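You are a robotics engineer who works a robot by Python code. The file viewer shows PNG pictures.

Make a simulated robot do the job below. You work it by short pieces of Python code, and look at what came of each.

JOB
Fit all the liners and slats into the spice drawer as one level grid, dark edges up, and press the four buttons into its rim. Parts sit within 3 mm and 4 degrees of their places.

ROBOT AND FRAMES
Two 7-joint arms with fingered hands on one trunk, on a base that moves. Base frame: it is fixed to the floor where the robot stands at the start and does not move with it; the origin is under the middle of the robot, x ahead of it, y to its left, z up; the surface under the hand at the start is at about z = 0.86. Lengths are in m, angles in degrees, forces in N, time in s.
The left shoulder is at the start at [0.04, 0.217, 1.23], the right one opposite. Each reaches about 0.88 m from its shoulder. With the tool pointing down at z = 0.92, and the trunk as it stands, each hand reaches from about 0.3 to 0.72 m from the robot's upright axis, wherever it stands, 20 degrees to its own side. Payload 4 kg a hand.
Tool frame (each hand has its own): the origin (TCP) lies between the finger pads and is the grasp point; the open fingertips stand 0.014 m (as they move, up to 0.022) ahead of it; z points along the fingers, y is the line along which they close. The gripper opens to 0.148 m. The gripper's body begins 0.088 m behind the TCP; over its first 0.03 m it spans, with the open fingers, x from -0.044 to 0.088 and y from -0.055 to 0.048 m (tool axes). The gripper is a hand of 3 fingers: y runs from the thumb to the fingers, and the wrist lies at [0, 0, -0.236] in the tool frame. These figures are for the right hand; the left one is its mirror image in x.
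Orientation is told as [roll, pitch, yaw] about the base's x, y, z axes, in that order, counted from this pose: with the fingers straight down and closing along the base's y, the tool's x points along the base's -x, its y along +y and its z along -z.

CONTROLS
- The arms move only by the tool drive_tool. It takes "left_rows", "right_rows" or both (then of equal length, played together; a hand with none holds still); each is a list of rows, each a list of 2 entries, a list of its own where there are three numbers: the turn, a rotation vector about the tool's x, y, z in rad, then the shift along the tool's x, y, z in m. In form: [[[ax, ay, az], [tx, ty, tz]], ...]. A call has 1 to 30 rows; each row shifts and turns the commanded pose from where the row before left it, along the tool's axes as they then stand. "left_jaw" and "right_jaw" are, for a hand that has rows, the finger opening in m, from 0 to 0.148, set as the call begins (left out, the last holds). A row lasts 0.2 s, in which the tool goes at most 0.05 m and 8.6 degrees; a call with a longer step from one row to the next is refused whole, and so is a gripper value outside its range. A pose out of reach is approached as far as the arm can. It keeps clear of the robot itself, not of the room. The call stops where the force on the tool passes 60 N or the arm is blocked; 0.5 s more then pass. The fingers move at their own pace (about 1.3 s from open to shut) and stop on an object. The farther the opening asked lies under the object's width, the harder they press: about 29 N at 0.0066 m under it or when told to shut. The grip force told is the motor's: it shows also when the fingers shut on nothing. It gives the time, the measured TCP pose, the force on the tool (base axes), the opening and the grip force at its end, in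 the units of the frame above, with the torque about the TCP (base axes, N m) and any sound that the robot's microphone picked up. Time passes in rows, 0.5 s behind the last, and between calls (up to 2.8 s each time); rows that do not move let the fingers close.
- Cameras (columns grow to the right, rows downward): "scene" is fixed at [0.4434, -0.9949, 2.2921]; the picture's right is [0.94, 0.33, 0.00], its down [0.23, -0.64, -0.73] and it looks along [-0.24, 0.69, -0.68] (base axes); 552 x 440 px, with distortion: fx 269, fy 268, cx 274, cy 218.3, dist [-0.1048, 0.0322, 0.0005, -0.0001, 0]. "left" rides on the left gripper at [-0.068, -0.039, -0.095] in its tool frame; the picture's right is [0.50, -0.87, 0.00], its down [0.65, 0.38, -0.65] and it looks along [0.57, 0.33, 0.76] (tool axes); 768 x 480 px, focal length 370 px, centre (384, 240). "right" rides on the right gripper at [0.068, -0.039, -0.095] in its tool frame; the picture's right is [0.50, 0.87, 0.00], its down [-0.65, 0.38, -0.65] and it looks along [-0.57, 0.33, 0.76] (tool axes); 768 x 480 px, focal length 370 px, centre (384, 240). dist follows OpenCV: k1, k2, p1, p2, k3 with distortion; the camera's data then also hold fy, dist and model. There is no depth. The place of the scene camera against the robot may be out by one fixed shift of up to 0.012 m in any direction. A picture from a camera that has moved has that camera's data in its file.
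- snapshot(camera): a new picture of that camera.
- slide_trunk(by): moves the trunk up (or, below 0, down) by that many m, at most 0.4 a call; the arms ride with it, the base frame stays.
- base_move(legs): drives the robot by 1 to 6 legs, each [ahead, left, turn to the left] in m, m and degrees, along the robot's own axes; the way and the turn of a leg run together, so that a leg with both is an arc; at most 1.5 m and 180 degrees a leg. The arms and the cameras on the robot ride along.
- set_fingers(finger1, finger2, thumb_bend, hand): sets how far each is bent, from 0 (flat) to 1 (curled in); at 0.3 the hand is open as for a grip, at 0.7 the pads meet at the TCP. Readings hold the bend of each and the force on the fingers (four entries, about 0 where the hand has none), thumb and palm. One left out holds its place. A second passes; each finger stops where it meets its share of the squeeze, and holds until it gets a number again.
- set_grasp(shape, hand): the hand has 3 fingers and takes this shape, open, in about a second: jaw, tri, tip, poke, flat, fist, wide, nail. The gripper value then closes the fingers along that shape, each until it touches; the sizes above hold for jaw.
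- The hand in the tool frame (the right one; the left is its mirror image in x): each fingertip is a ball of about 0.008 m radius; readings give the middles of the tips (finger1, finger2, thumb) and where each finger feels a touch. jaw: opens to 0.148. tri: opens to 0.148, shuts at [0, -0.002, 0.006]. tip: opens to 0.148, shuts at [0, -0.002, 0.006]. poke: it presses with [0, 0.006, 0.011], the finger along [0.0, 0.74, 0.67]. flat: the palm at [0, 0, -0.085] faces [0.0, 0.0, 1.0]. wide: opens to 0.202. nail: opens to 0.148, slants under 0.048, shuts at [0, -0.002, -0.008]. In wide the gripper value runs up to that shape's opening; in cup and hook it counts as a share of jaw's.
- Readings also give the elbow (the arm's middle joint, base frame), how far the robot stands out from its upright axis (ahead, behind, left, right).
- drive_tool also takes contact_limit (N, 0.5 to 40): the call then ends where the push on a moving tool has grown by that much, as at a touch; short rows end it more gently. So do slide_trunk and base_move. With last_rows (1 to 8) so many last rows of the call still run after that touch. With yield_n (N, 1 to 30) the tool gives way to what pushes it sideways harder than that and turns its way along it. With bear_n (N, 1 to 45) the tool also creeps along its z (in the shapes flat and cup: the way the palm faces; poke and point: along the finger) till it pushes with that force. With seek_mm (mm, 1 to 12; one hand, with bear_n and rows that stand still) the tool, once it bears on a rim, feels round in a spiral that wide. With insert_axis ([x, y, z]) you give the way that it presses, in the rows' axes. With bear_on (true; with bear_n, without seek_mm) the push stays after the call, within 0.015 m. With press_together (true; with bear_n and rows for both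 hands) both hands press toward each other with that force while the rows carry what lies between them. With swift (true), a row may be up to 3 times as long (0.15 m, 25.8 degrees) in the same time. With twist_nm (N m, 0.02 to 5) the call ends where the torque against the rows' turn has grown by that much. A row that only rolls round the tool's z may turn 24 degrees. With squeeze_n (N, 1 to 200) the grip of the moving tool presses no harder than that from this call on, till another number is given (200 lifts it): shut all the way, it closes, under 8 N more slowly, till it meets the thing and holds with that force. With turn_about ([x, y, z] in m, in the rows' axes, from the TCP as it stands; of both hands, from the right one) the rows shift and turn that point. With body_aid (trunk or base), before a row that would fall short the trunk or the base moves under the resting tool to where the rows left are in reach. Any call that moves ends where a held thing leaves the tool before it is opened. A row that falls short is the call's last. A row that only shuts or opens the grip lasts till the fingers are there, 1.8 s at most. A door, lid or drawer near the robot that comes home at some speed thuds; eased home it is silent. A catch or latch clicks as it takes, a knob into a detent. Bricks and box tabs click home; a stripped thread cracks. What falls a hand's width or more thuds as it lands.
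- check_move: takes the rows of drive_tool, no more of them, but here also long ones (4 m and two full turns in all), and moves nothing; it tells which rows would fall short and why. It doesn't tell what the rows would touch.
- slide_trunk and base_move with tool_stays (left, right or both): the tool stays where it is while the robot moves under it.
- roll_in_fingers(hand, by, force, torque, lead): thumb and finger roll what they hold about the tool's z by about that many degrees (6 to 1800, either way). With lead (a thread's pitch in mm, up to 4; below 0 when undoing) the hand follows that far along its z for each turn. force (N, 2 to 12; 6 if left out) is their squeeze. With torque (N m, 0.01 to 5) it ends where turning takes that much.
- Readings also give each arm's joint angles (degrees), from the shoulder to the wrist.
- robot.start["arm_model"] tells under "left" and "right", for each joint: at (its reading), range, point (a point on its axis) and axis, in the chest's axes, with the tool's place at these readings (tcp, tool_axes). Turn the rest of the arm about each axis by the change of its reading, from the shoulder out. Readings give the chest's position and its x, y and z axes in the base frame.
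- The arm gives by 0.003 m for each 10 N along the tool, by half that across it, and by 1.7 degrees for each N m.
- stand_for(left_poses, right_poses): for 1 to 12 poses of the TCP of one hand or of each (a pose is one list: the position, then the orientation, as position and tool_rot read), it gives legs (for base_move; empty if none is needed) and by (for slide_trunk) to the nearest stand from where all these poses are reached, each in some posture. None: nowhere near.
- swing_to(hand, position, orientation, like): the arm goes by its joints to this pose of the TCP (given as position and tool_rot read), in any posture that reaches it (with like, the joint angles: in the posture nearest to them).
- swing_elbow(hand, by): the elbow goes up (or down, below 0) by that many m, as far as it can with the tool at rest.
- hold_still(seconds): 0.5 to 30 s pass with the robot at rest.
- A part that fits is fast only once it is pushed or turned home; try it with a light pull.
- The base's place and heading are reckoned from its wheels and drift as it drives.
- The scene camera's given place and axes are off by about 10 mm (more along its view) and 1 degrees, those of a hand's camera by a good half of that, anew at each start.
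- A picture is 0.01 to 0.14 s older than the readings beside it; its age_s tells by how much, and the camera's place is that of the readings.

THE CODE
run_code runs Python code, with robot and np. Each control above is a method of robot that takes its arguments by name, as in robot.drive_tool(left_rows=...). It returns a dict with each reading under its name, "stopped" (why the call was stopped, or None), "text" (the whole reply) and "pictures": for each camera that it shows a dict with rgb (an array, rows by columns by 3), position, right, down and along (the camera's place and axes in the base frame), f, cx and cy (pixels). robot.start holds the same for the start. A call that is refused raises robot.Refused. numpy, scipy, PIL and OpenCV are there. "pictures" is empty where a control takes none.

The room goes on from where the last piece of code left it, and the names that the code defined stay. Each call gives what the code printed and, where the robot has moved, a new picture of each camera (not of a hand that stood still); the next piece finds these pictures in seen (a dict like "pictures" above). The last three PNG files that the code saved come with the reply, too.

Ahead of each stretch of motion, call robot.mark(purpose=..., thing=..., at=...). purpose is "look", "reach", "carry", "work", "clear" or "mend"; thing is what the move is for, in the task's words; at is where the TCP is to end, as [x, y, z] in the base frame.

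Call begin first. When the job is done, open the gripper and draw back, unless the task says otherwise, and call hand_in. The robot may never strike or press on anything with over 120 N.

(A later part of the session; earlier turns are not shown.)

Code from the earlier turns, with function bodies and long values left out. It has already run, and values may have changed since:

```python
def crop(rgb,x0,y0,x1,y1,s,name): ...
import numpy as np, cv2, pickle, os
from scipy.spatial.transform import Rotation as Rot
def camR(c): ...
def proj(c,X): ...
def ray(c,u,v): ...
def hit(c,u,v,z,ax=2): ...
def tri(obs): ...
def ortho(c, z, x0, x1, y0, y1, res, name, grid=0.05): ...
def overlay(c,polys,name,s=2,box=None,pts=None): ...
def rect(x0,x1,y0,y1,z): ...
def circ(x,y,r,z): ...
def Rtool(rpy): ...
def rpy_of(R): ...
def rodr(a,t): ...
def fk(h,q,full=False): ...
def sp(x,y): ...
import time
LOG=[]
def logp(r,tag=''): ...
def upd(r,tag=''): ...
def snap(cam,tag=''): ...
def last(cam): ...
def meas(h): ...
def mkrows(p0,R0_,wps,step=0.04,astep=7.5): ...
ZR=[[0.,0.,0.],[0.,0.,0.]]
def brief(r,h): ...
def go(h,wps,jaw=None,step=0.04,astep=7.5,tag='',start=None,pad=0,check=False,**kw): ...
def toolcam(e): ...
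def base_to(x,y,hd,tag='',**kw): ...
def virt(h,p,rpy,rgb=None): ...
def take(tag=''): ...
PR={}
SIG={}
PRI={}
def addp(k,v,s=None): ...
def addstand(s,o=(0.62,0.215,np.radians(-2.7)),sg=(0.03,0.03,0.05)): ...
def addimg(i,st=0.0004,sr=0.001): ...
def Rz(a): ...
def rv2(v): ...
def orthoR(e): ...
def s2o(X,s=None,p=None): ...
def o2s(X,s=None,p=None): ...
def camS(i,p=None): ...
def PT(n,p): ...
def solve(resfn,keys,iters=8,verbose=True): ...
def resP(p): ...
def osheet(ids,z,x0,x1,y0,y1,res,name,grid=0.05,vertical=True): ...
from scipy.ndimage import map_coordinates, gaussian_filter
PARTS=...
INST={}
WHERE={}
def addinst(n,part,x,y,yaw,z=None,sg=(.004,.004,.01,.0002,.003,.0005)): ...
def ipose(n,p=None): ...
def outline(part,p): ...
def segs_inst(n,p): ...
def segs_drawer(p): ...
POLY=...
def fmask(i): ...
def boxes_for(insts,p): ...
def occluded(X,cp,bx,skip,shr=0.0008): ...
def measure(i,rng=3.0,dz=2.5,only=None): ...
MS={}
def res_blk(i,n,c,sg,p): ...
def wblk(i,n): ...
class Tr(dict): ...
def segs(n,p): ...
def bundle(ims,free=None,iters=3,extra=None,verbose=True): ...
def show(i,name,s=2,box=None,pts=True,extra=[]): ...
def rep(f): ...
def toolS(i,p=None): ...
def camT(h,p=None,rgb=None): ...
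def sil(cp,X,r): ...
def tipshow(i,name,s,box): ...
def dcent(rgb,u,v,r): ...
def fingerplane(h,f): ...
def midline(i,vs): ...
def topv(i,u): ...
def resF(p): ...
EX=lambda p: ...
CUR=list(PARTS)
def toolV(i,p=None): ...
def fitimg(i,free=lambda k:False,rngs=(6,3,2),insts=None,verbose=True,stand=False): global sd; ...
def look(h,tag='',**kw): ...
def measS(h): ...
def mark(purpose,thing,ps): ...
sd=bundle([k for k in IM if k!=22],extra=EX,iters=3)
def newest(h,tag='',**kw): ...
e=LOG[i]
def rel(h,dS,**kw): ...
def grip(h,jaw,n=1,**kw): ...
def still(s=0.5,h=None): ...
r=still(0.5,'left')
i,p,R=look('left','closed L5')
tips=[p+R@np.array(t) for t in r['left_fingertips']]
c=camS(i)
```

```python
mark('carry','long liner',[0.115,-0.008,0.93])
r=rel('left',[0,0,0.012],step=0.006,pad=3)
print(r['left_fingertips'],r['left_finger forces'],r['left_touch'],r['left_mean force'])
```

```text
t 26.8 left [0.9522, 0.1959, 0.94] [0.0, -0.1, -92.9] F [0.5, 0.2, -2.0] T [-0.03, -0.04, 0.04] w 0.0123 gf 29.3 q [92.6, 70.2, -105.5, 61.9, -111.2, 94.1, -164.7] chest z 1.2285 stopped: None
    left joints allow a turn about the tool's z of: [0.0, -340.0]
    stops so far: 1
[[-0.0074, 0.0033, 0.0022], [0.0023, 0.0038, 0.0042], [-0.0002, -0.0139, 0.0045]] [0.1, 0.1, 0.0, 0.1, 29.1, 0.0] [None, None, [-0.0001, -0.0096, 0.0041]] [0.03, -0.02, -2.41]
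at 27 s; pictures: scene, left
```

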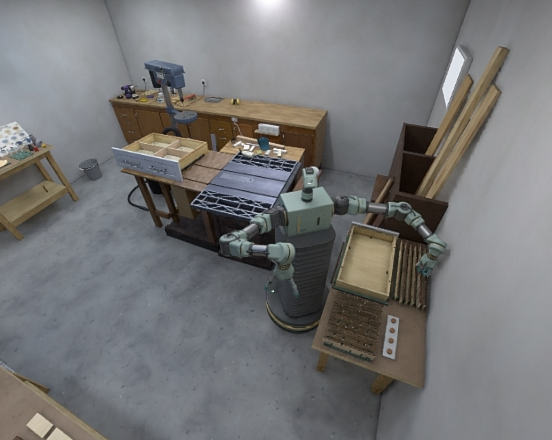

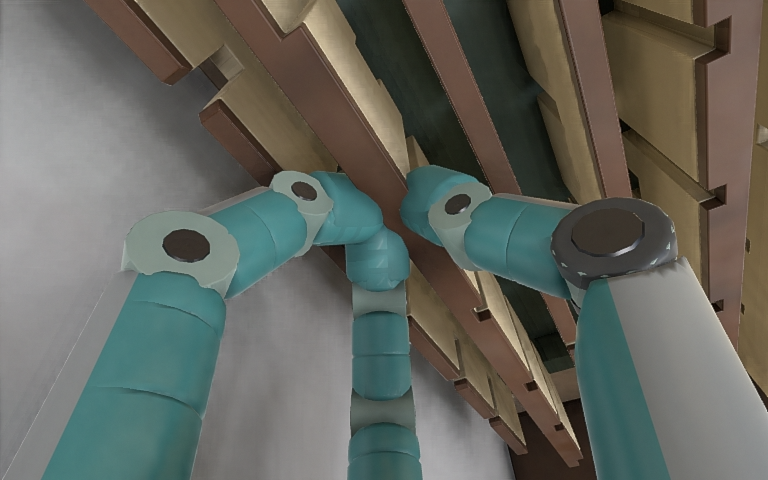

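```python
KEYN={'L5':-0.038,'L2':0.079,'S7':-0.008,'S3':None}
def segs_gen(n,p):
    base=n[:-1]; part=INST[base]; fam,side,tops=PARTS[part]; N=7 if fam=='L' else 4; pos=[p[f'p{fam}{j+1}'] for j in range(N)]
    H=p['hh']; t=p['tl' if side else 'ts']/2; L=p[('Ll' if side else 'Ls')+fam]/2; A=[];B=[];NN=[]
    for sv in (1,-1):
        if side: gaps=([(u,0.006) for u in pos] if sv==side else [])+([(KEYN[part],0.011)] if KEYN.get(part) is not None else [])
        else: gaps=[(pos[j],0.009) for j in range(N) if j+1 not in tops]
        cuts=[-L+0.016]
        for u,w in sorted(gaps): cuts+=[u-w,u+w]
        cuts.append(L-0.016)
        for a,b in zip(cuts[::2],cuts[1::2]):
            if b-a>0.006: A.append([a,sv*t,-H]); B.append([b,sv*t,-H]); NN.append([0,sv,0])
        for j,u in enumerate(pos):
            if side and sv!=side: continue
            z0,z1=(-0.006,-H+0.002) if side else ((-0.008,-H/2+0.001) if j+1 in tops else (-H/2-0.001,-H+0.008))
            w=p['gw']/2
            for su in (1,-1): A.append([u+su*w,sv*t,z0]); B.append([u+su*w,sv*t,z1]); NN.append([0,sv,0])
    o,R=ipose(base,p); return o+np.array(A)@R.T,o+np.array(B)@R.T,np.array(NN,float)@R.T,np.zeros(3)
def segs(n,p): return segs_drawer(p) if n=='D' else segs_gen(n,p) if n[-1]=='+' else segs_inst(n,p)
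def measure(i,rng=3.0,dz=2.5,only=None):
    c=camS(i); e=LOG[i]; m=fmask(i); F=e['_f']; cp=c['position']; out=[]; insts=WHERE[i]; bx=boxes_for([n for n in insts if n[-1]!='+'],PR)
    for n in ['D']+list(insts):
        if only and n not in only: continue
        gen=n=='D' or n[-1]=='+'
        if n=='D': A,B=segs_drawer(PR); low=np.zeros(len(A)); NN=None; bv=np.zeros(3); use=np.ones(len(A),bool)
        else:
            A,B,NN,bv=segs(n,PR); low=(((cp-(A+B)/2)*NN).sum(1)>0).astype(float); use=low>0 if gen else np.ones(len(A),bool)
        si=[];tt=[]
        for k in np.where(use)[0]:
            L=np.linalg.norm(B[k]-A[k]); mid=(A[k]+B[k])/2
            dist=max(0.1,np.linalg.norm(mid-cp)-L/4); stp=dz*dist/370
            if n=='D' and k>=11: ts=[0.5]
            elif n=='D': ts=np.arange(0.006,L-0.006,stp*1.5)/L
            elif L<0.015: ts=[0.5] if L*370/dist<9 else [0.35,0.65] if L*370/dist<16 else [0.3,0.5,0.7]
            else: ts=np.arange(0.003,L-0.003,stp*1.5)/L
            si+=[k]*len(ts); tt+=list(ts)
        if not si: continue
        si=np.array(si); tt=np.array(tt); X=A[si]+(B-A)[si]*tt[:,None]+low[si,None]*bv
        ok=(X-cp)@c['along']>0.03; si,tt,X=si[ok],tt[ok],X[ok]
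        if not len(si): continue
        uv=proj(c,X); dirv=(B-A)[si]; dirv/=np.linalg.norm(dirv,axis=1)[:,None]
        d=proj(c,X+dirv*1e-3)-uv; sc=np.linalg.norm(d,axis=1); d/=sc[:,None]; nr=np.stack([d[:,1],-d[:,0]],1)
        ok=(uv[:,0]>7)&(uv[:,0]<760)&(uv[:,1]>7)&(uv[:,1]<472)
        ok&=sc*1e3*np.linalg.norm((B-A)[si],axis=1)>(0.8 if n=='D' else 3.5)
        ok[ok]&=m[uv[ok,1].astype(int),uv[ok,0].astype(int)]==0
        ok&=~occluded(X,cp,bx,None if n=='D' else n.rstrip('+'))
        if not gen:
            q=((proj(c,X+NN[si]*1e-3)-uv)*nr).sum(1); nr*=np.sign(q+1e-12)[:,None]
        si,tt,X,uv,nr,d=si[ok],tt[ok],X[ok],uv[ok],nr[ok],d[ok]
        if not len(si): continue
        s=np.arange(-rng-2.5,rng+2.51,0.25); pts=uv[:,None]+nr[:,None]*s[None,:,None]
        prof=0
        for o in(-0.8,0,0.8):
            pp=pts+d[:,None]*o; prof=prof+np.stack([map_coordinates(f,[pp[...,1],pp[...,0]],order=1,mode='nearest') for f in F],-1)/3
        G=np.zeros_like(prof); G[:,2:-2]=prof[:,4:]-prof[:,:-4]; g=np.linalg.norm(G,axis=2)
        red=(prof[...,0]-prof[...,1])/(prof.sum(2)+10)
        sco=g.copy()
        if not gen:
            rin=np.roll(red,7,1); rout=np.roll(red,-7,1); sco=g*((rin>0.06)&(rin-rout>0.025))
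        sco=sco*(np.abs(s)<=rng)*np.exp(-s**2/(2*(rng*0.9)**2))
        for j in range(len(si)):
            k=int(np.argmax(sco[j]))
            if sco[j,k]<(8 if gen else 10): continue
            for _ in range(4):
                if g[j,k+1]>g[j,k]: k+=1
                elif g[j,k-1]>g[j,k]: k-=1
            if abs(s[k])>=rng: continue
            ww=np.maximum(g[j,k-5:k+6]-0.5*g[j,k],0); off=(ww*s[k-5:k+6]).sum()/ww.sum()
            out.append((n,si[j],tt[j],low[si[j]],*(uv[j]+nr[j]*off),*nr[j]))
    D={}
    for o in out: D.setdefault(o[0],[]).append(o[1:])
    return {n:np.array(v) for n,v in D.items()}
def res_blk(i,n,c,sg,p):
    M=MS[i][n]; si=M[:,0].astype(int); A,B=sg[0],sg[1]; gen=n=='D' or n[-1]=='+'
    X=A[si]+(B-A)[si]*M[:,1:2]
    if not gen: X=X+M[:,2:3]*sg[3]
    r=((proj(c,X)-M[:,3:5])*M[:,5:7]).sum(1)
    return r if gen else r+p[LOG[i]['cam']+'_eb']
def wblk(i,n):
    M=MS[i][n]; si=M[:,0].astype(int); cnt=np.bincount(si)[si]
    return np.minimum(1,np.sqrt(8/cnt))/(0.5 if n=='D' else 0.7 if n[-1]=='+' else 0.35)
POLY[('left',2)]=[[(20,480),(120,270),(122,232),(150,210),(205,208),(270,186),(275,170),(340,172),(385,215),(385,235),(315,248),(240,292),(226,305),(205,480)],[(345,480),(345,240),(385,225),(412,250),(420,480)],[(400,205),(408,166),(440,165),(490,185),(570,205),(610,196),(660,206),(680,255),(768,420),(768,480),(592,480),(575,350),(572,300),(470,272),(440,250)]]
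def fmask(i):
    e=LOG[i]
    if '_m' not in e:
        m=np.zeros((480,768),np.uint8); rt=abs(e['tips'][2][1]); key=0 if rt>0.05 else 1 if rt>0.021 else 2
        pls=list(POLY.get((e['cam'],key),[]))
        if key==2 and rt>0.017: pls+=POLY.get((e['cam'],1),[])
        for pl in pls: cv2.fillPoly(m,[np.array(pl,np.int32)],1)
        f=e['rgb'].astype(int); teal=((f[...,1]-f[...,0]>28)&(f[...,2]-f[...,0]>25)&(f[...,1]>85)).astype(np.uint8)
        teal=cv2.morphologyEx(teal,cv2.MORPH_OPEN,np.ones((7,7),np.uint8))
        e['_m']=cv2.dilate(m|teal,np.ones((11,11),np.uint8))
        e['_f']=[gaussian_filter(e['rgb'][...,k].astype(float),0.5) for k in range(3)]
    return e['_m']
HELD={}
def setpose(n,o,R,sg=None):
    yaw=np.arctan2(R[1,0],R[0,0]); rv=Rot.from_matrix(Rz(-yaw)@R).as_rotvec(); yaw+=rv[2]; rv=Rot.from_matrix(Rz(-yaw)@R).as_rotvec()
    for j,(a,v) in enumerate(zip(('x','y','yaw','dz','roll','pitch'),(o[0],o[1],yaw,o[2]-PR['zt'],rv[0],rv[1]))): addp(f'{n}.{a}',v,sg[j] if sg else SIG[f'{n}.{a}'])
def attach(h,part,i,shift=(0,0,0)):
    p,R=toolV(i); o,Q=ipose(part); HELD[h]=(part,R.T@(o+np.array(shift)-p),R.T@Q)
    if part in CUR: CUR.remove(part)
def fitheld(i,h=None,rngs=(8,4,2.5,2),stand=False,verbose=True,free=lambda k:False,tool=None):
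    h=h or LOG[i]['cam']; part,d,Q=HELD[h]; n=f'{part}h{i}'; INST[n]=part
    if f'i{i}_tx' not in PR: addimg(i,0.0007,0.0014)
    sg=(.003,.003,.02,.003,.04,.02)
    for k,rng in enumerate(rngs):
        if k==0:
            if stand:
                p,R=toolV(i); setpose(n,p+R@d,R@Q,sg); WHERE[i]=CUR+[n]
                for q in (12,8,4):
                    p,R=toolV(i); setpose(n,p+R@d,R@Q,sg); MS[i]=measure(i,q,only=['D']+CUR); bundle([i],free=lambda k:k.startswith((f'i{i}_',f"s{LOG[i]['stand']}_")),verbose=False)
            p,R=toolV(i) if tool is None else tool; setpose(n,p+R@d,R@Q,sg)
        fitimg(i,free=lambda k:k.startswith(n+'.') or free(k),rngs=(rng,),insts=CUR+[n]+([n+'+'] if k>0 else []),verbose=verbose and k==len(rngs)-1,stand=stand)
    o,Q2=ipose(n); 
    if tool is None:
        p,R=toolV(i); HELD[h]=(part,R.T@(o-p),R.T@Q2)
    if verbose: print('  held',n,'at',np.round(o,4),'yaw/roll/pitch',np.round(np.degrees([PR[n+'.yaw'],PR[n+'.roll'],PR[n+'.pitch']]),2),'sd',[round(sd[n+'.'+a]*(1e3 if a in('x','y','dz') else 57.3),2) for a in('x','y','dz','yaw','roll','pitch')],'in tool',np.round(HELD[h][1],4),'n',[len(MS[i].get(q,[])) for q in (n,n+'+')])
    return n
attach('left','L5',30,shift=(-0.002,0,0))
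take('lift L5'); i=last('left')['id']; n=fitheld(i); show(i,'a.png')
```

```text
logged [(31, 'scene'), (32, 'right'), (33, 'left')]
n 783 median |r| 0.251 {33: (783, 0.25)}
img 33 tool(vision) [ 0.3294 -0.0072  0.9396] [-2.400e-01  1.000e-02 -8.977e+01] minus reading [-0.2 -0.1 -0.4] [-0.24  0.11  0.05]
  held L5h33 at [3.225e-01 5.000e-04 9.388e-01] yaw/roll/pitch [90.04 -0.91  0.43] sd [np.float64(0.06), np.float64(0.07), np.float64(0.18), np.float64(0.03), np.float64(0.08), np.float64(0.12)] in tool [ 0.0077 -0.0069  0.0008] n [251, 183]
at 27 s; pictures: a.png
```

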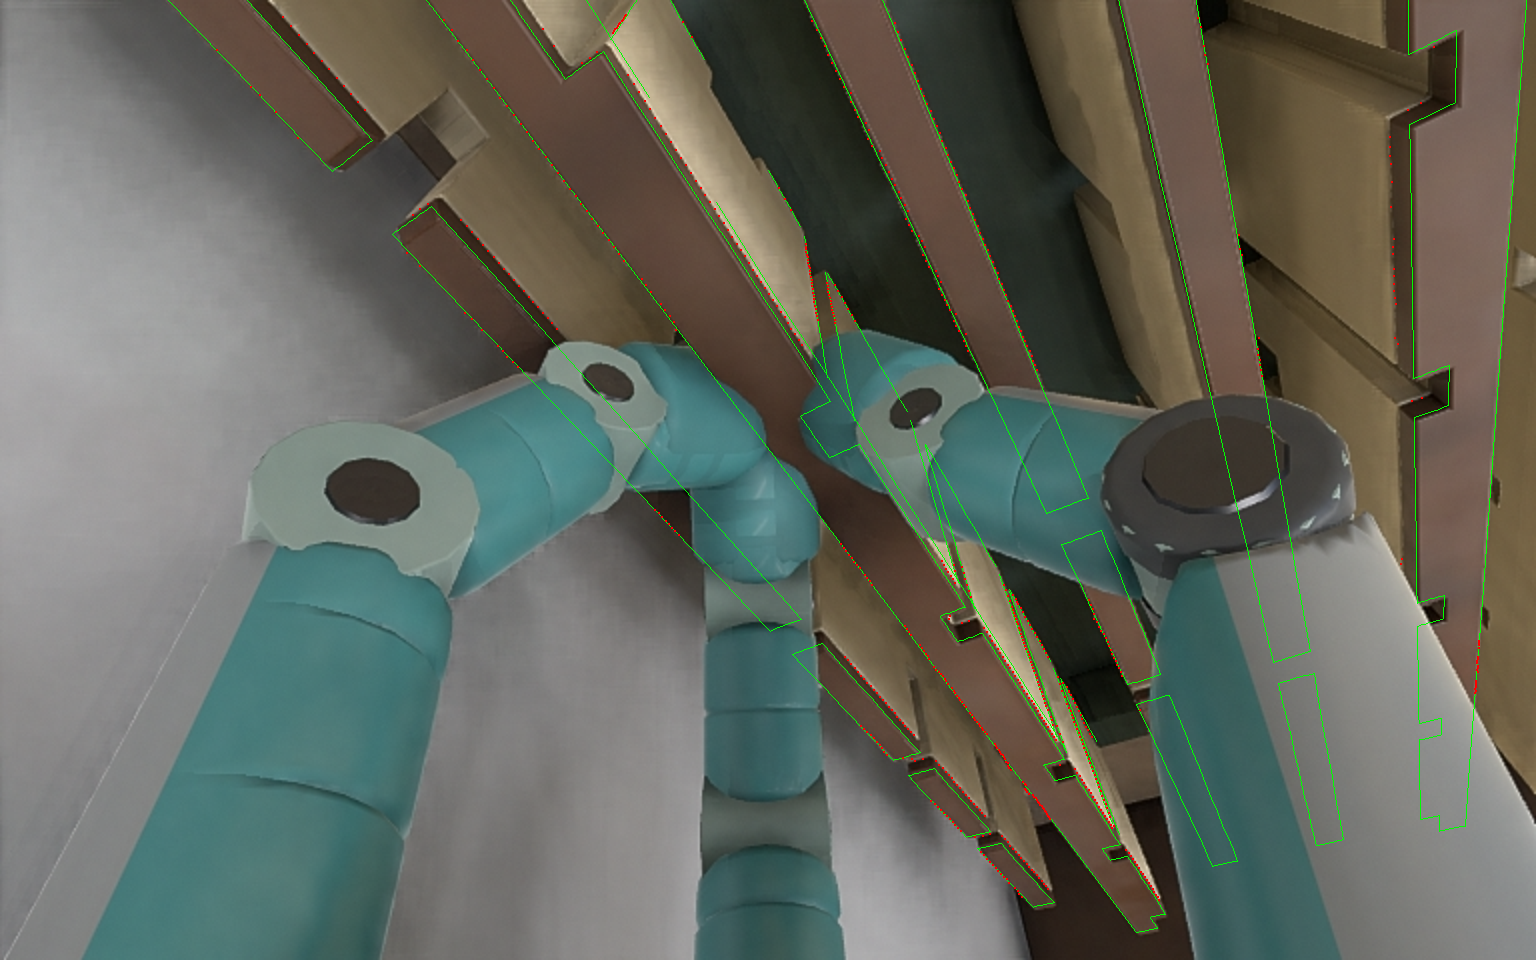

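```python
def tool_for(h,x,y,z,yaw,roll=0,pitch=0):
    part,d,Q=HELD[h]; Rp=Rz(np.radians(yaw))@rv2([np.radians(roll),np.radians(pitch),0]); R=Rp@Q.T
    return np.array([x,y,z])-R@d,R
p,R=toolV(33)
pt,Rt=tool_for('left',0.129,0,PR['zr']+0.066,90)
print(pt,rpy_of(Rt))
wps=[(p+[0,0,0.03],R,0.015),(p+[0,0,0.06],R,0.03),(p+[-0.02,0,0.075],R,0.03),(pt+[0.025,0,0.015],Rt,0.035),(pt,Rt,0.015)]
go('left',wps,start=(p,R),check=True)
r=go('left',wps,start=(p,R),pad=2)
print(r['left_fingertips'],r['left_mean force'])
```

```text
[ 0.13591199 -0.0076697   0.99845358] [ -1.14616869   0.44397101 -89.8077524 ]
11 every row is in reach
left fingertips at the last pose, as now bent (base frame): [[0.762, 0.2, 0.995], [0.763, 0.21, 0.993], [0.745, 0.208, 0.993]]
t 29.5 left [0.7582, 0.2092, 0.9983] [-0.9, 0.1, -93.4] F [0.2, 0.4, -1.4] T [-0.04, -0.04, -0.02] w 0.0122 gf 29.1 q [104.9, 88.1, -103.9, 116.8, -124.2, 110.5, -135.1] chest z 1.2289 stopped: None
    left joints allow a turn about the tool's z of: [30.0, -300.0]
    stops so far: 1
[[-0.0074, 0.0033, 0.0022], [0.0023, 0.0038, 0.0042], [-0.0002, -0.0139, 0.0045]] [-0.83, 0.02, -2.03]
at 30 s; pictures: scene, left
```

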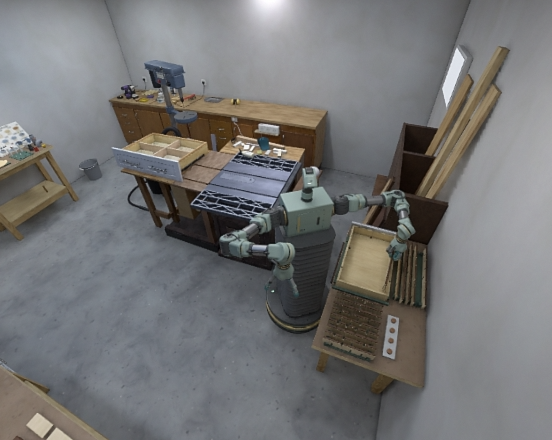

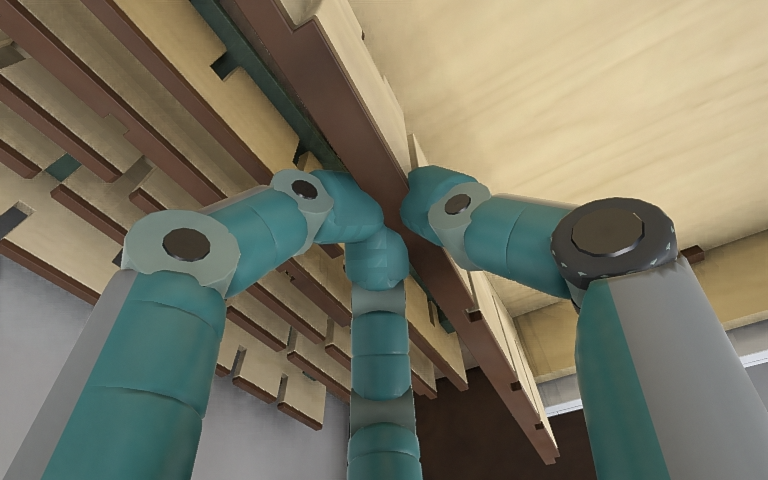

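```python
take('over L5'); i=last('left')['id']; n=fitheld(i,rngs=(12,8,4,2.5,2)); show(i,'a.png')
```

```text
logged [(34, 'scene'), (35, 'right'), (36, 'left')]
n 1044 median |r| 0.215 {36: (1044, 0.21)}
img 36 tool(vision) [ 0.1359 -0.0049  0.9985] [ -0.98   0.19 -90.29] minus reading [ 0.7 -0.7  0.2] [-0.08  0.09  0.03]
  held L5h36 at [0.1286 0.0029 0.9973] yaw/roll/pitch [87.38 -0.4   1.84] sd [np.float64(0.12), np.float64(0.13), np.float64(0.35), np.float64(0.05), np.float64(0.12), np.float64(0.23)] in tool [ 0.0078 -0.0073  0.0013] n [66, 152]
at 30 s; pictures: a.png
```

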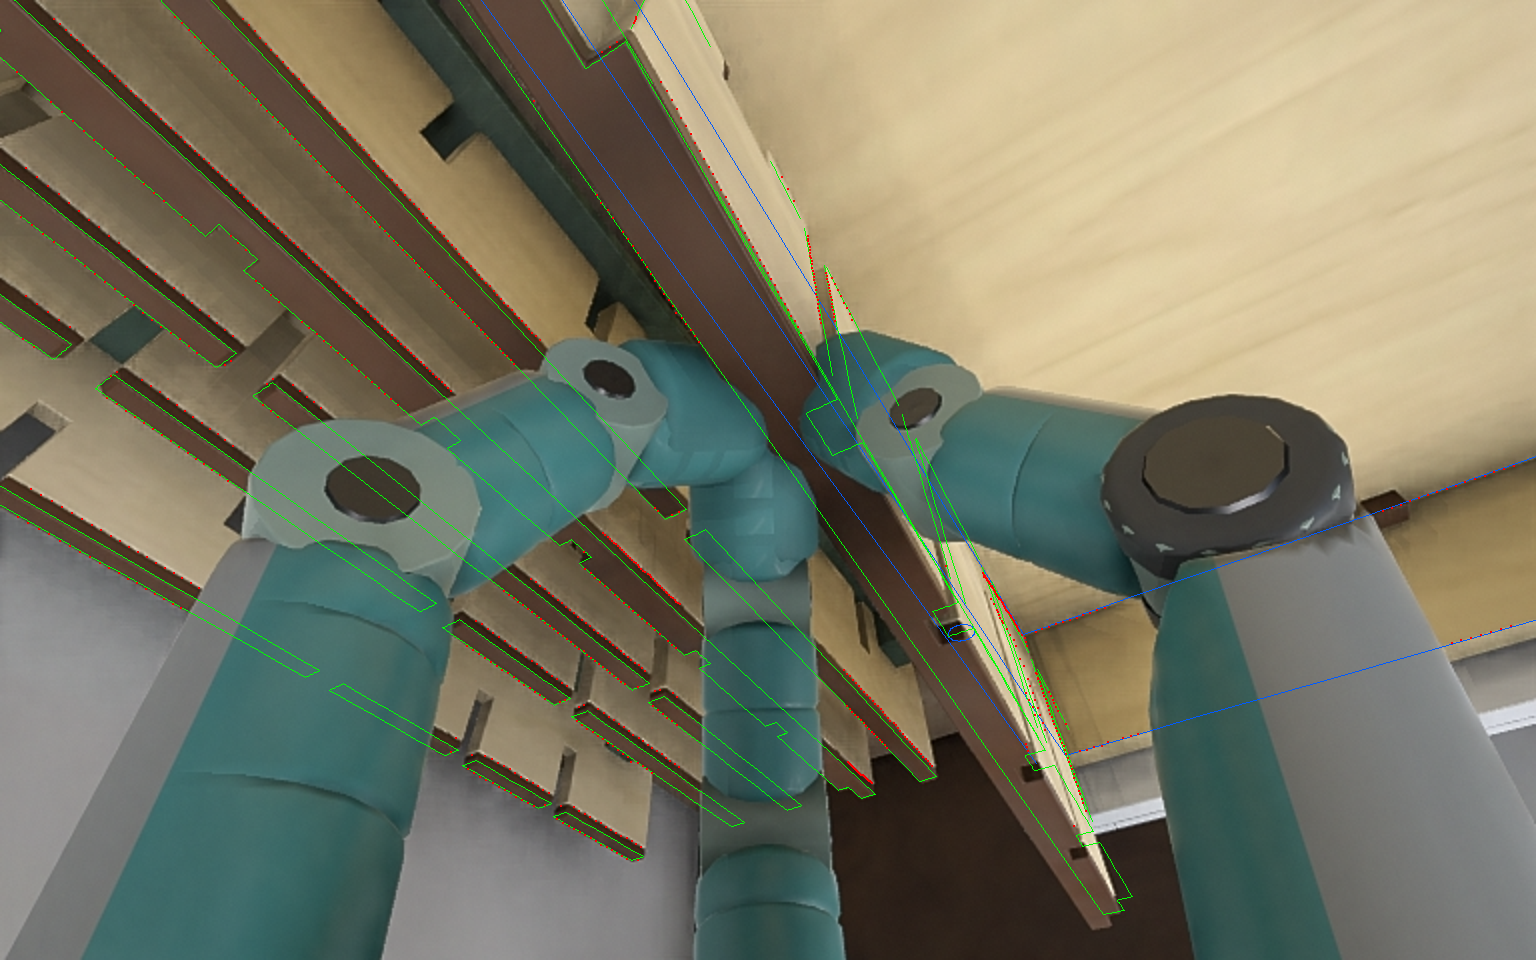

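```python
def coarse(i,n,ranges):
    import itertools
    e=LOG[i]; m=fmask(i); c=camS(i); cp=c['position']
    if '_g' not in e:
        f=[gaussian_filter(np.sqrt(x+4),1.0) for x in e['_f']]; e['_g']=(np.stack([np.gradient(x,axis=1) for x in f],-1),np.stack([np.gradient(x,axis=0) for x in f],-1))
    gx,gy=e['_g']; o0,R0_=ipose(n); A,B,NN,bv=segs_inst(n,PR); low=(((cp-(A+B)/2)*NN).sum(1)>0)
    X=[];Dv=[];W=[]
    for k in range(len(A)):
        L=np.linalg.norm(B[k]-A[k]); ns=max(2,int(L/0.004))
        for t in (np.arange(ns)+.5)/ns: X.append(A[k]+(B[k]-A[k])*t+low[k]*bv); Dv.append((B[k]-A[k])/L); W.append(3 if L<0.015 else 1)
    X=(np.array(X)-o0)@R0_; Dv=np.array(Dv)@R0_; W=np.array(W); best=(-1,)
    piv=ranges.get('piv',np.zeros(3))
    for dy,dp,dx,dz,du in itertools.product(*[ranges.get(k,[0]) for k in('yaw','pitch','v','z','u')]):
        R=R0_@rv2([0,dp,dy]); o=o0+R0_@(piv+np.array([du,dx,dz]))-R@piv; Y=o+X@R.T
        ok=(Y-cp)@c['along']>0.03; Y=Y[ok]; uv=proj(c,Y); d=proj(c,Y+1e-3*Dv[ok]@R.T)-uv; d/=np.linalg.norm(d,axis=1)[:,None]
        ins=(uv[:,0]>2)&(uv[:,0]<765)&(uv[:,1]>2)&(uv[:,1]<477); u=np.clip(np.round(uv[:,0]).astype(int),0,767); v=np.clip(np.round(uv[:,1]).astype(int),0,479); ins&=m[v,u]==0
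        g=np.linalg.norm(gx[v,u]*d[:,1:2]-gy[v,u]*d[:,0:1],axis=1); g2=np.linalg.norm(gx[v,u]*d[:,0:1]+gy[v,u]*d[:,1:2],axis=1)
        s=(np.clip(g-g2,0,0.8)*W[ok]*ins).sum()/((W[ok]*ins).sum()+20)
        if s>best[0]: best=(s,o,R,np.degrees([dy,dp]),dx,dz,du)
    setpose(n,best[1],best[2]); return (best[0],)+best[3:]
def fitheld(i,h=None,rngs=(4,2.5,2),stand=False,verbose=True,free=lambda k:False,tool=None,wide=3.0):
    h=h or LOG[i]['cam']; part,d,Q=HELD[h]; n=f'{part}h{i}'; INST[n]=part
    if f'i{i}_tx' not in PR: addimg(i,0.0007,0.0014)
    sg=(.003,.003,.02,.003,.04,.02)
    for q in ((14,10,6,3) if stand else (6,3)):
        p,R=toolV(i) if tool is None else tool; setpose(n,p+R@d,R@Q,sg); WHERE[i]=CUR+[n]
        MS[i]=measure(i,q,only=['D']+CUR); bundle([i],free=lambda k:k.startswith(f'i{i}_') or (stand and k.startswith(f"s{LOG[i]['stand']}_")),verbose=False)
    p,R=toolV(i) if tool is None else tool; setpose(n,p+R@d,R@Q,sg)
    piv=Q.T@(np.array([0,d[1],d[2]])-d); rr=np.radians
    b1=coarse(i,n,dict(piv=piv,yaw=rr(np.arange(-wide,wide+.01,0.25)),pitch=rr(np.arange(-wide,wide+.01,0.4)),v=[-0.001,-0.0005,0,0.0005,0.001]))
    b2=coarse(i,n,dict(piv=piv,yaw=rr([-.2,0,.2]),pitch=rr([-.6,-.3,0,.3,.6]),v=[-0.0004,0,0.0004],z=np.arange(-0.002,0.0021,0.001),u=np.arange(-0.002,0.0021,0.001)))
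    if verbose: print('  coarse',np.round(b1[0],2),b1[1:3],np.round(b2[0],2),b2[1],np.round(b2[2:],4))
    for k,rng in enumerate(rngs):
        fitimg(i,free=lambda k:k.startswith(n+'.') or free(k),rngs=(rng,),insts=CUR+[n]+([n+'+'] if k>0 else []),verbose=verbose and k==len(rngs)-1,stand=stand)
        if k==0:
            best=None
            for dr in (-.06,-.04,-.02,0,.02,.04,.06):
                r0=PR[n+'.roll']; PR[n+'.roll']=r0+dr; WHERE[i]=CUR+[n,n+'+']; M=measure(i,2.0,only=[n+'+']).get(n+'+',[]); PR[n+'.roll']=r0
                if best is None or len(M)>best[0]: best=(len(M),r0+dr)
            PR[n+'.roll']=PRI[n+'.roll']=best[1]
    o,Q2=ipose(n); 
    p,R=toolV(i) if tool is None else tool; HELD[h]=(part,R.T@(o-p),R.T@Q2)
    if verbose: print('  held',n,'at',np.round(o,4),'yaw/roll/pitch',np.round(np.degrees([PR[n+'.yaw'],PR[n+'.roll'],PR[n+'.pitch']]),2),'sd',[float(round(sd[n+'.'+a]*(1e3 if a in('x','y','dz') else 57.3),2)) for a in('x','y','dz','yaw','roll','pitch')],'in tool',np.round(HELD[h][1],4),'n',[len(MS[i].get(q,[])) for q in (n,n+'+')])
    return n
p,R=toolV(33); o,Q=ipose('L5h33'); HELD['left']=('L5',R.T@(o-p),R.T@Q)
t0=time.time(); n=fitheld(36); print(time.time()-t0); show(36,'a.png')
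```

```text
coarse 0.5 (array([-3. ,  0.6]), 0) 0.54 [-0.2  0. ] [ 0.     0.    -0.001]
n 1195 median |r| 0.172 {36: (1195, 0.17)}
img 36 tool(vision) [ 0.1358 -0.0049  0.9985] [ -0.98   0.19 -90.29] minus reading [ 0.7 -0.7  0.2] [-0.08  0.09  0.03]
  held L5h36 at [0.1295 0.0023 0.9976] yaw/roll/pitch [86.25  0.61  0.77] sd [0.09, 0.17, 0.22, 0.04, 0.07, 0.11] in tool [ 0.0071 -0.0063  0.0011] n [195, 174]
4.145375728607178
at 30 s; pictures: a.png
```

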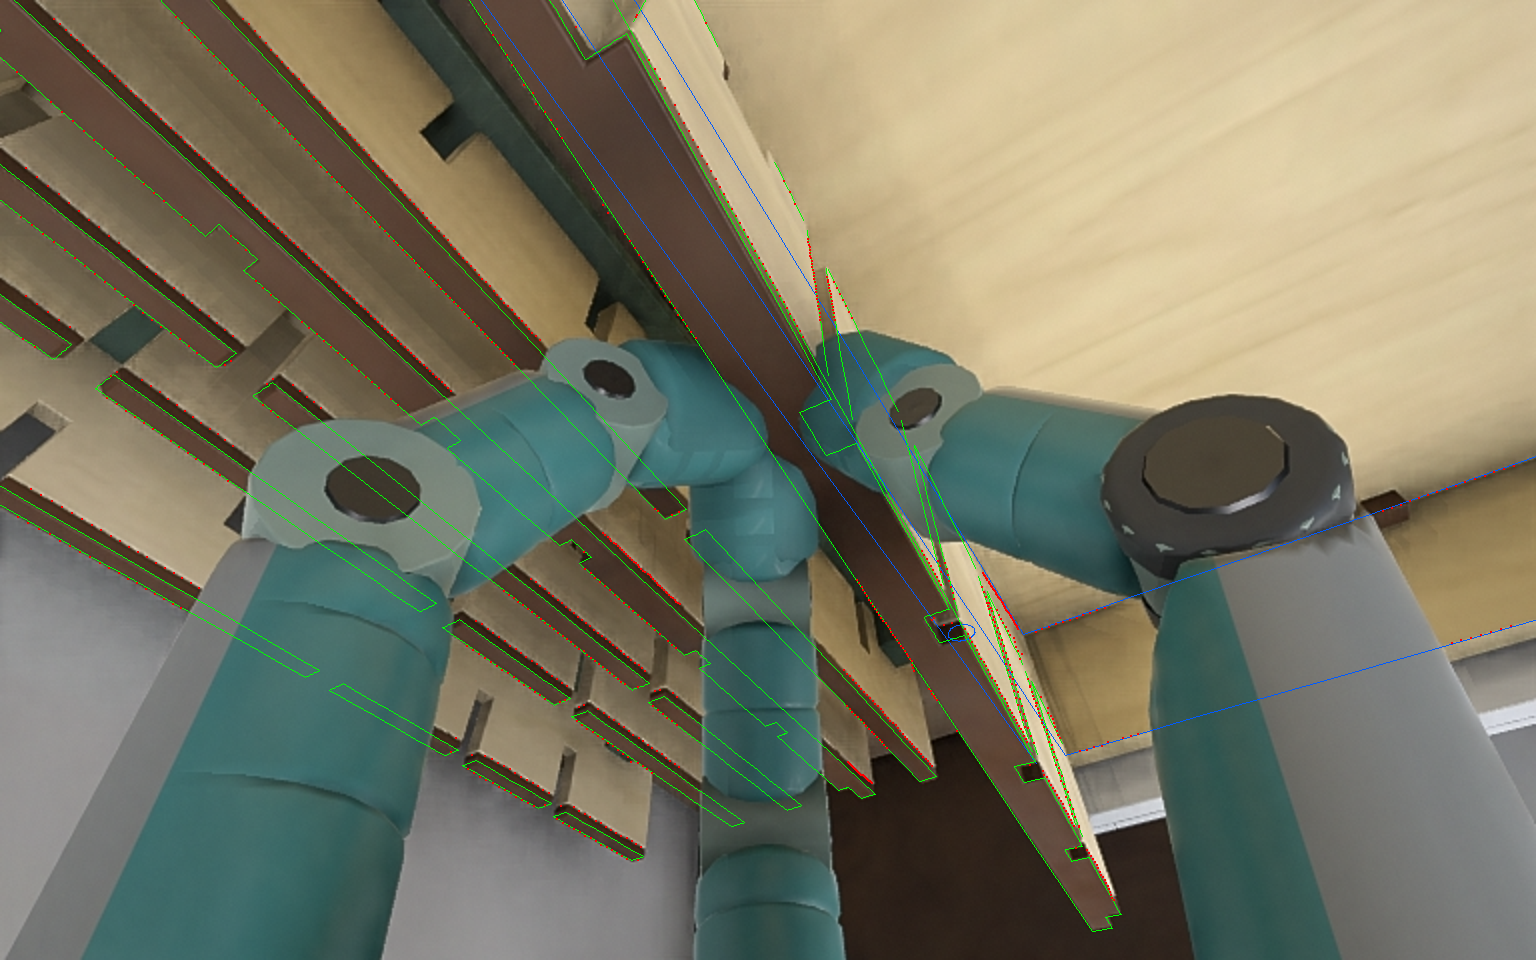

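```python
p,R=toolV(36)
p1,R1_=tool_for('left',0.1285,0,PR['zr']+0.065,90); p2,R2_=tool_for('left',0.1285,0,PR['zr']+0.045,90)
r=go('left',[(p1+(p-p1)*0.5,Rot.from_matrix([R,R1_]).mean().as_matrix()),(p1,R1_),(p1+[0,0,-0.001],R1_),(p2,R2_,0.005)],start=(p,R),contact_limit=3,pad=2)
print(r['left_mean force'])
i=snap('left','in L5')['id']; n=fitheld(i,wide=2); show(i,'a.png')
```

```text
t 32.1 left [0.7575, 0.2061, 0.9779] [-0.6, 1.0, -89.5] F [0.1, 4.1, -0.7] T [-0.04, 0.0, -0.04] w 0.0122 gf 28.7 q [101.6, 87.1, -105.0, 117.0, -124.3, 106.1, -127.7] chest z 1.2287 stopped: stopped in row 9 (left hand): the force on the tool changed by as much as was asked; the commanded pose now lies on the row's line, as far along as the tool got
    left joints allow a turn about the tool's z of: [40.0, -300.0]
    stops so far: 1
    stopped in row 9 (left hand): the force on the tool changed by as much as was asked; the commanded pose now lies on the row's line, as far along as the tool got
[-0.35, 2.5, -1.7]
  coarse 0.57 (array([0. , 0.8]), 0) 0.58 [ 0.2 -0.3] [-0.0004 -0.001   0.001 ]
n 1529 median |r| 0.204 {37: (1529, 0.2)}
img 37 tool(vision) [ 0.1344 -0.0076  0.9769] [ -0.63   1.03 -86.37] minus reading [-0.2 -0.2 -1. ] [-0.03  0.03  0.05]
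  held L5h37 at [ 0.1277 -0.      0.9758] yaw/roll/pitch [90.09  0.43  0.86] sd [0.08, 0.11, 0.24, 0.04, 0.07, 0.13] in tool [ 0.008  -0.0062  0.0014] n [346, 175]
at 32 s; pictures: scene, left, a.png
```

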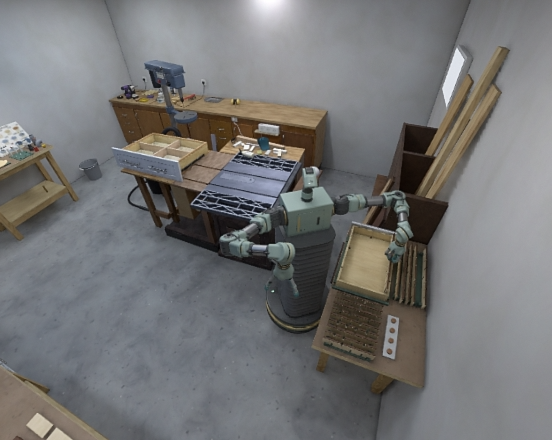

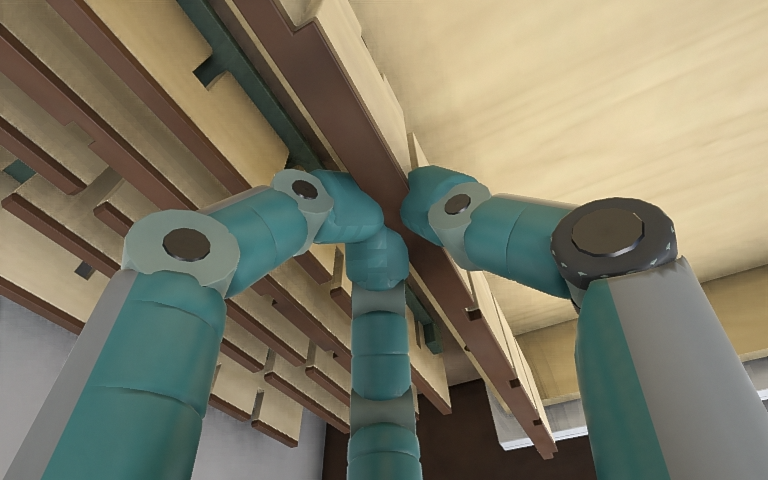

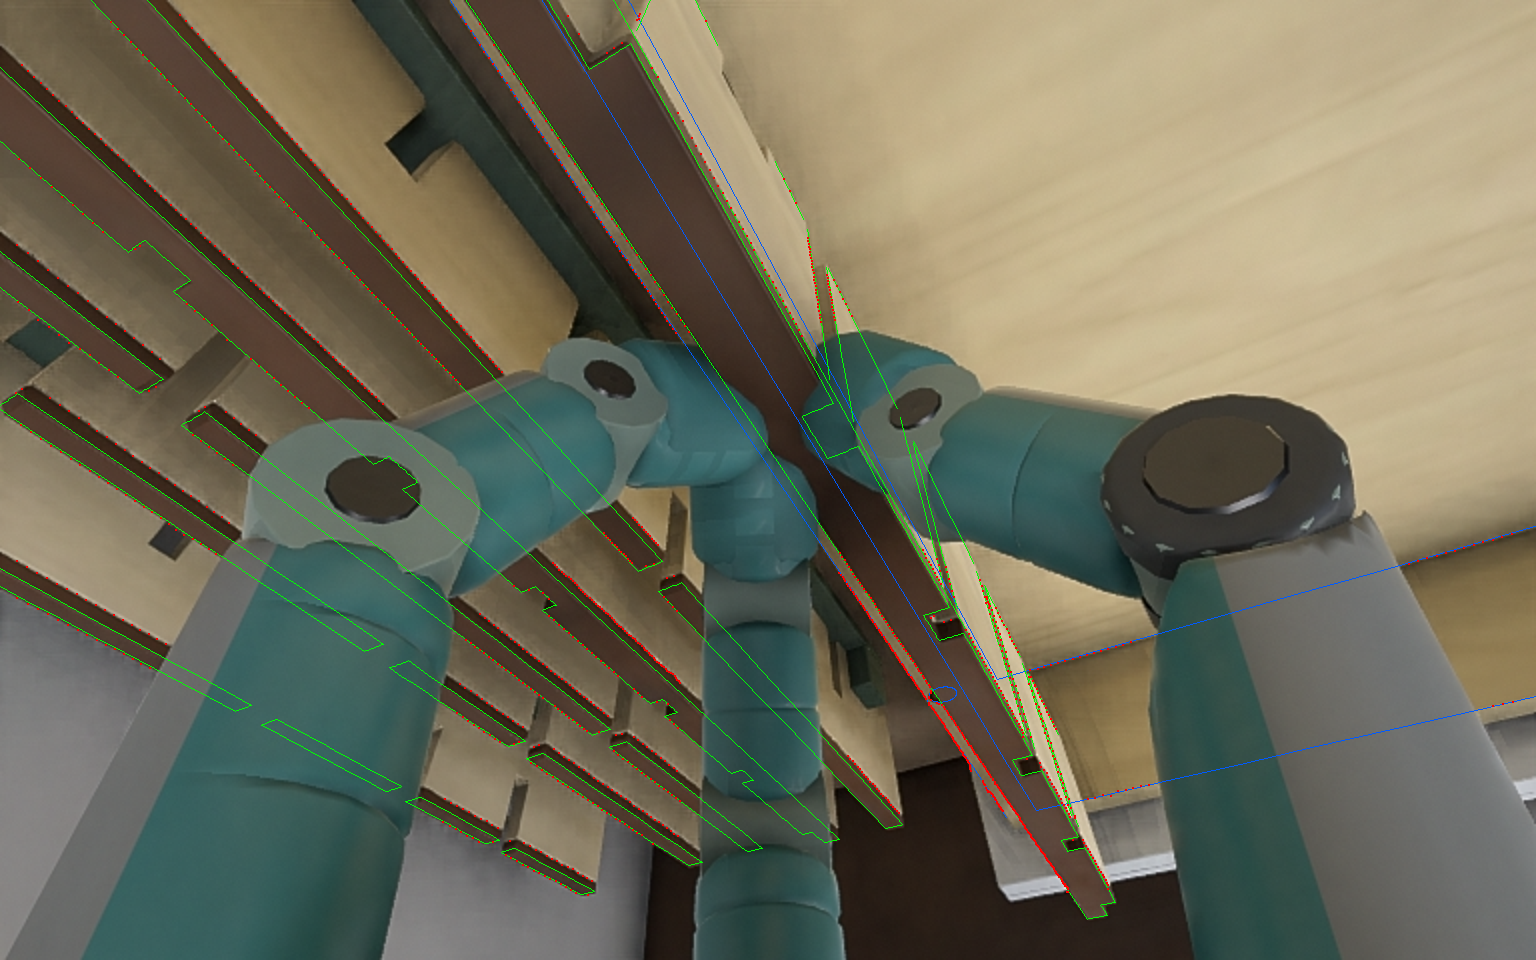

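```python
p,R=toolV(37)
p1,R1_=tool_for('left',0.1325,0.0003,0.973,90,roll=-0.5); p2,R2_=tool_for('left',0.1332,0.0003,0.9445,90,roll=-0.5)
print(p2,rpy_of(R2_))
r=go('left',[(p1,R1_,0.004),(p2,R2_,0.005)],start=(p,R),contact_limit=6,pad=2)
print(r['left_mean force'],r['left_touch'])
i=snap('left','low L5')['id']; n=fitheld(i,wide=1.5); show(i,'a.png')
```

```text
[ 0.13990816 -0.0073114   0.9456452 ] [  0.3510551    1.83491971 -86.42604578]
t 34.1 left [0.7619, 0.2087, 0.9585] [0.1, 1.9, -89.6] F [-0.7, 3.6, -0.8] T [-0.1, 0.04, -0.05] w 0.0126 gf 29.2 q [98.8, 86.7, -105.8, 116.5, -125.2, 102.8, -126.2] chest z 1.2286 stopped: stopped in row 8 (left hand): the force on the tool changed by as much as was asked; the commanded pose now lies on the row's line, as far along as the tool got
    left joints allow a turn about the tool's z of: [40.0, -300.0]
    stops so far: 1
    stopped in row 8 (left hand): the force on the tool changed by as much as was asked; the commanded pose now lies on the row's line, as far along as the tool got
Traceback (most recent call last):
  File "code35", line 6, in <module>
    print(r['left_mean force'],r['left_touch'])
          ~^^^^^^^^^^^^^^^^^^^
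KeyError: 'left_mean force'
at 34 s; pictures: scene, left
```

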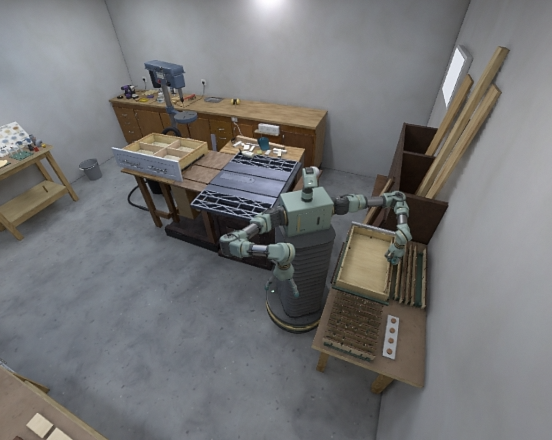

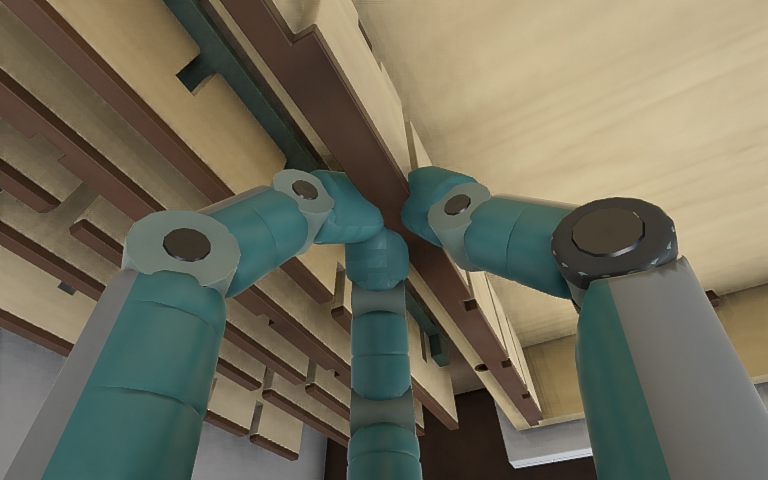

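```python
take('low L5'); i=last('left')['id']; n=fitheld(i,wide=7); show(i,'a.png'); r=still(0.6,'left'); print(r['left_mean force'])
```

```text
logged [(38, 'scene'), (39, 'right'), (40, 'left')]
  coarse 0.55 (array([-0.25,  5.  ]), -0.0005) 0.55 [0. 0.] [0. 0. 0.]
n 1526 median |r| 0.222 {40: (1526, 0.22)}
img 40 tool(vision) [ 0.1381 -0.0051  0.958 ] [  0.09   1.84 -86.49] minus reading [-0.8 -0.6 -0.5] [-0.01 -0.06  0.03]
  held L5h40 at [0.1315 0.0021 0.9569] yaw/roll/pitch [89.37  1.08  5.35] sd [0.09, 0.18, 0.24, 0.04, 0.07, 0.07] in tool [ 0.0076 -0.0061  0.0013] n [361, 168]
t 34.7 left [0.7618, 0.2087, 0.9585] [0.1, 1.7, -89.6] F [-1.4, 3.5, 0.1] T [-0.05, 0.09, -0.04] w 0.0126 gf 29.1 q [98.7, 86.6, -105.8, 116.4, -125.2, 102.6, -126.1] chest z 1.2287 stopped: None
    stops so far: 1
   tips [[-0.0074, 0.0033, 0.0022], [0.0023, 0.0038, 0.0042], [-0.0002, -0.0139, 0.0045]] ff [0.0, 0.1, 0.1, 0.0, 32.7, 0.0] bend [0.71, 0.72, 0.66]
[-0.98, 3.93, -1.06]
at 35 s; pictures: scene, a.png
```

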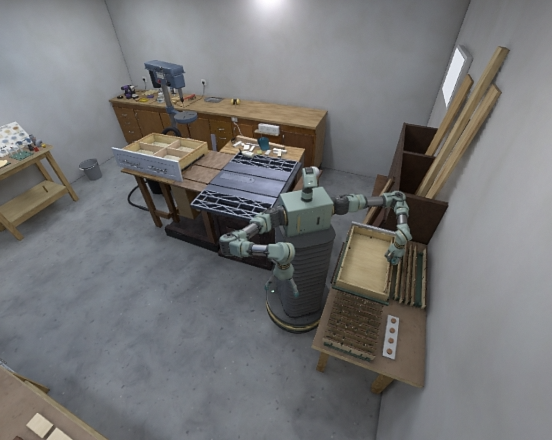

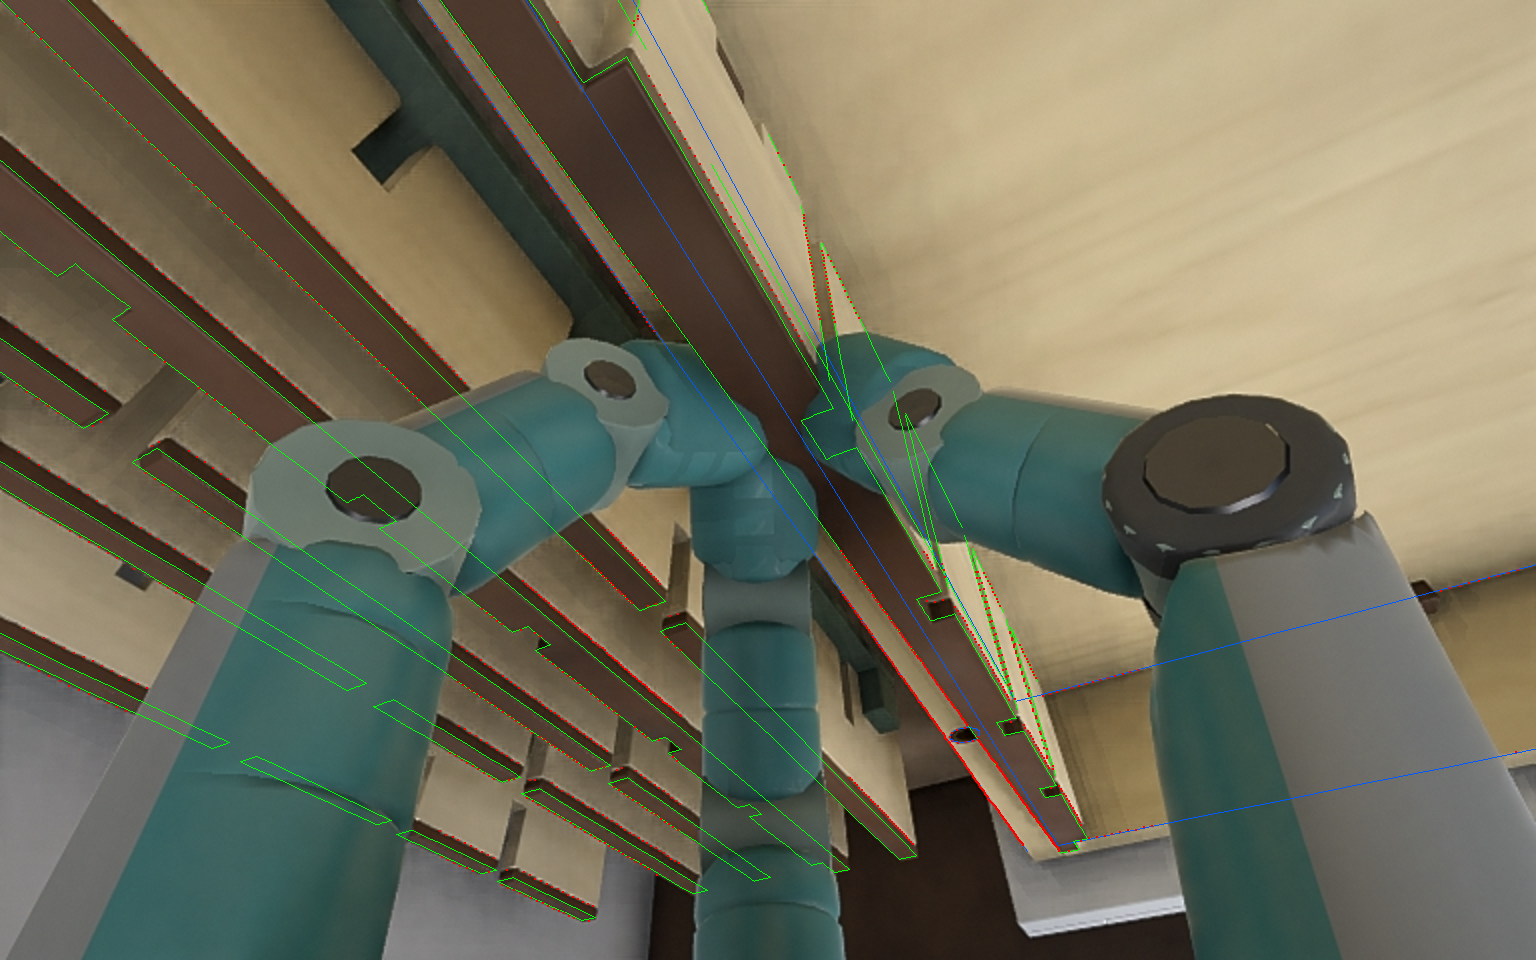

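```python
p,R=toolV(40)
R2_=Rz(np.radians(0.8))@R
r=go('left',[(np.array([p[0]+0.0010,p[1],0.953]),R2_,0.003),(np.array([p[0]+0.002,p[1]-0.0003,0.9462]),R2_,0.003)],start=(p,R),contact_limit=10,pad=2)
print(r.get('left_mean force'),r.get('left_touch'))
i=snap('left','low L5')['id']; n=fitheld(i,wide=4); show(i,'a.png')
```

```text
t 36.0 left [0.762, 0.2087, 0.958] [0.0, 1.8, -88.9] F [-1.7, 6.3, 2.1] T [-0.04, 0.04, -0.07] w 0.0127 gf 29.2 q [98.3, 86.5, -105.5, 116.2, -125.0, 102.7, -125.7] chest z 1.2286 stopped: stopped in row 4 (left hand): the force on the tool changed by as much as was asked; the commanded pose now lies on the row's line, as far along as the tool got
    left joints allow a turn about the tool's z of: [40.0, -290.0]
    stops so far: 1
    stopped in row 4 (left hand): the force on the tool changed by as much as was asked; the commanded pose now lies on the row's line, as far along as the tool got
None [None, None, [-0.0011, -0.0093, 0.0023]]
  coarse 0.51 (array([-5.0000000e-01, -8.8817842e-16]), -0.0005) 0.56 [0.  0.3] [0.0004 0.001  0.    ]
n 1526 median |r| 0.229 {41: (1526, 0.23)}
img 41 tool(vision) [ 0.1382 -0.0051  0.9576] [-4.00e-02  1.86e+00 -8.59e+01] minus reading [-0.8 -0.6 -0.4] [-0.04  0.06 -0.09]
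  held L5h41 at [0.1317 0.0032 0.957 ] yaw/roll/pitch [89.35  1.61  5.55] sd [0.08, 0.12, 0.19, 0.04, 0.08, 0.07] in tool [ 0.0087 -0.0058  0.0009] n [365, 166]
at 36 s; pictures: scene, a.png
```

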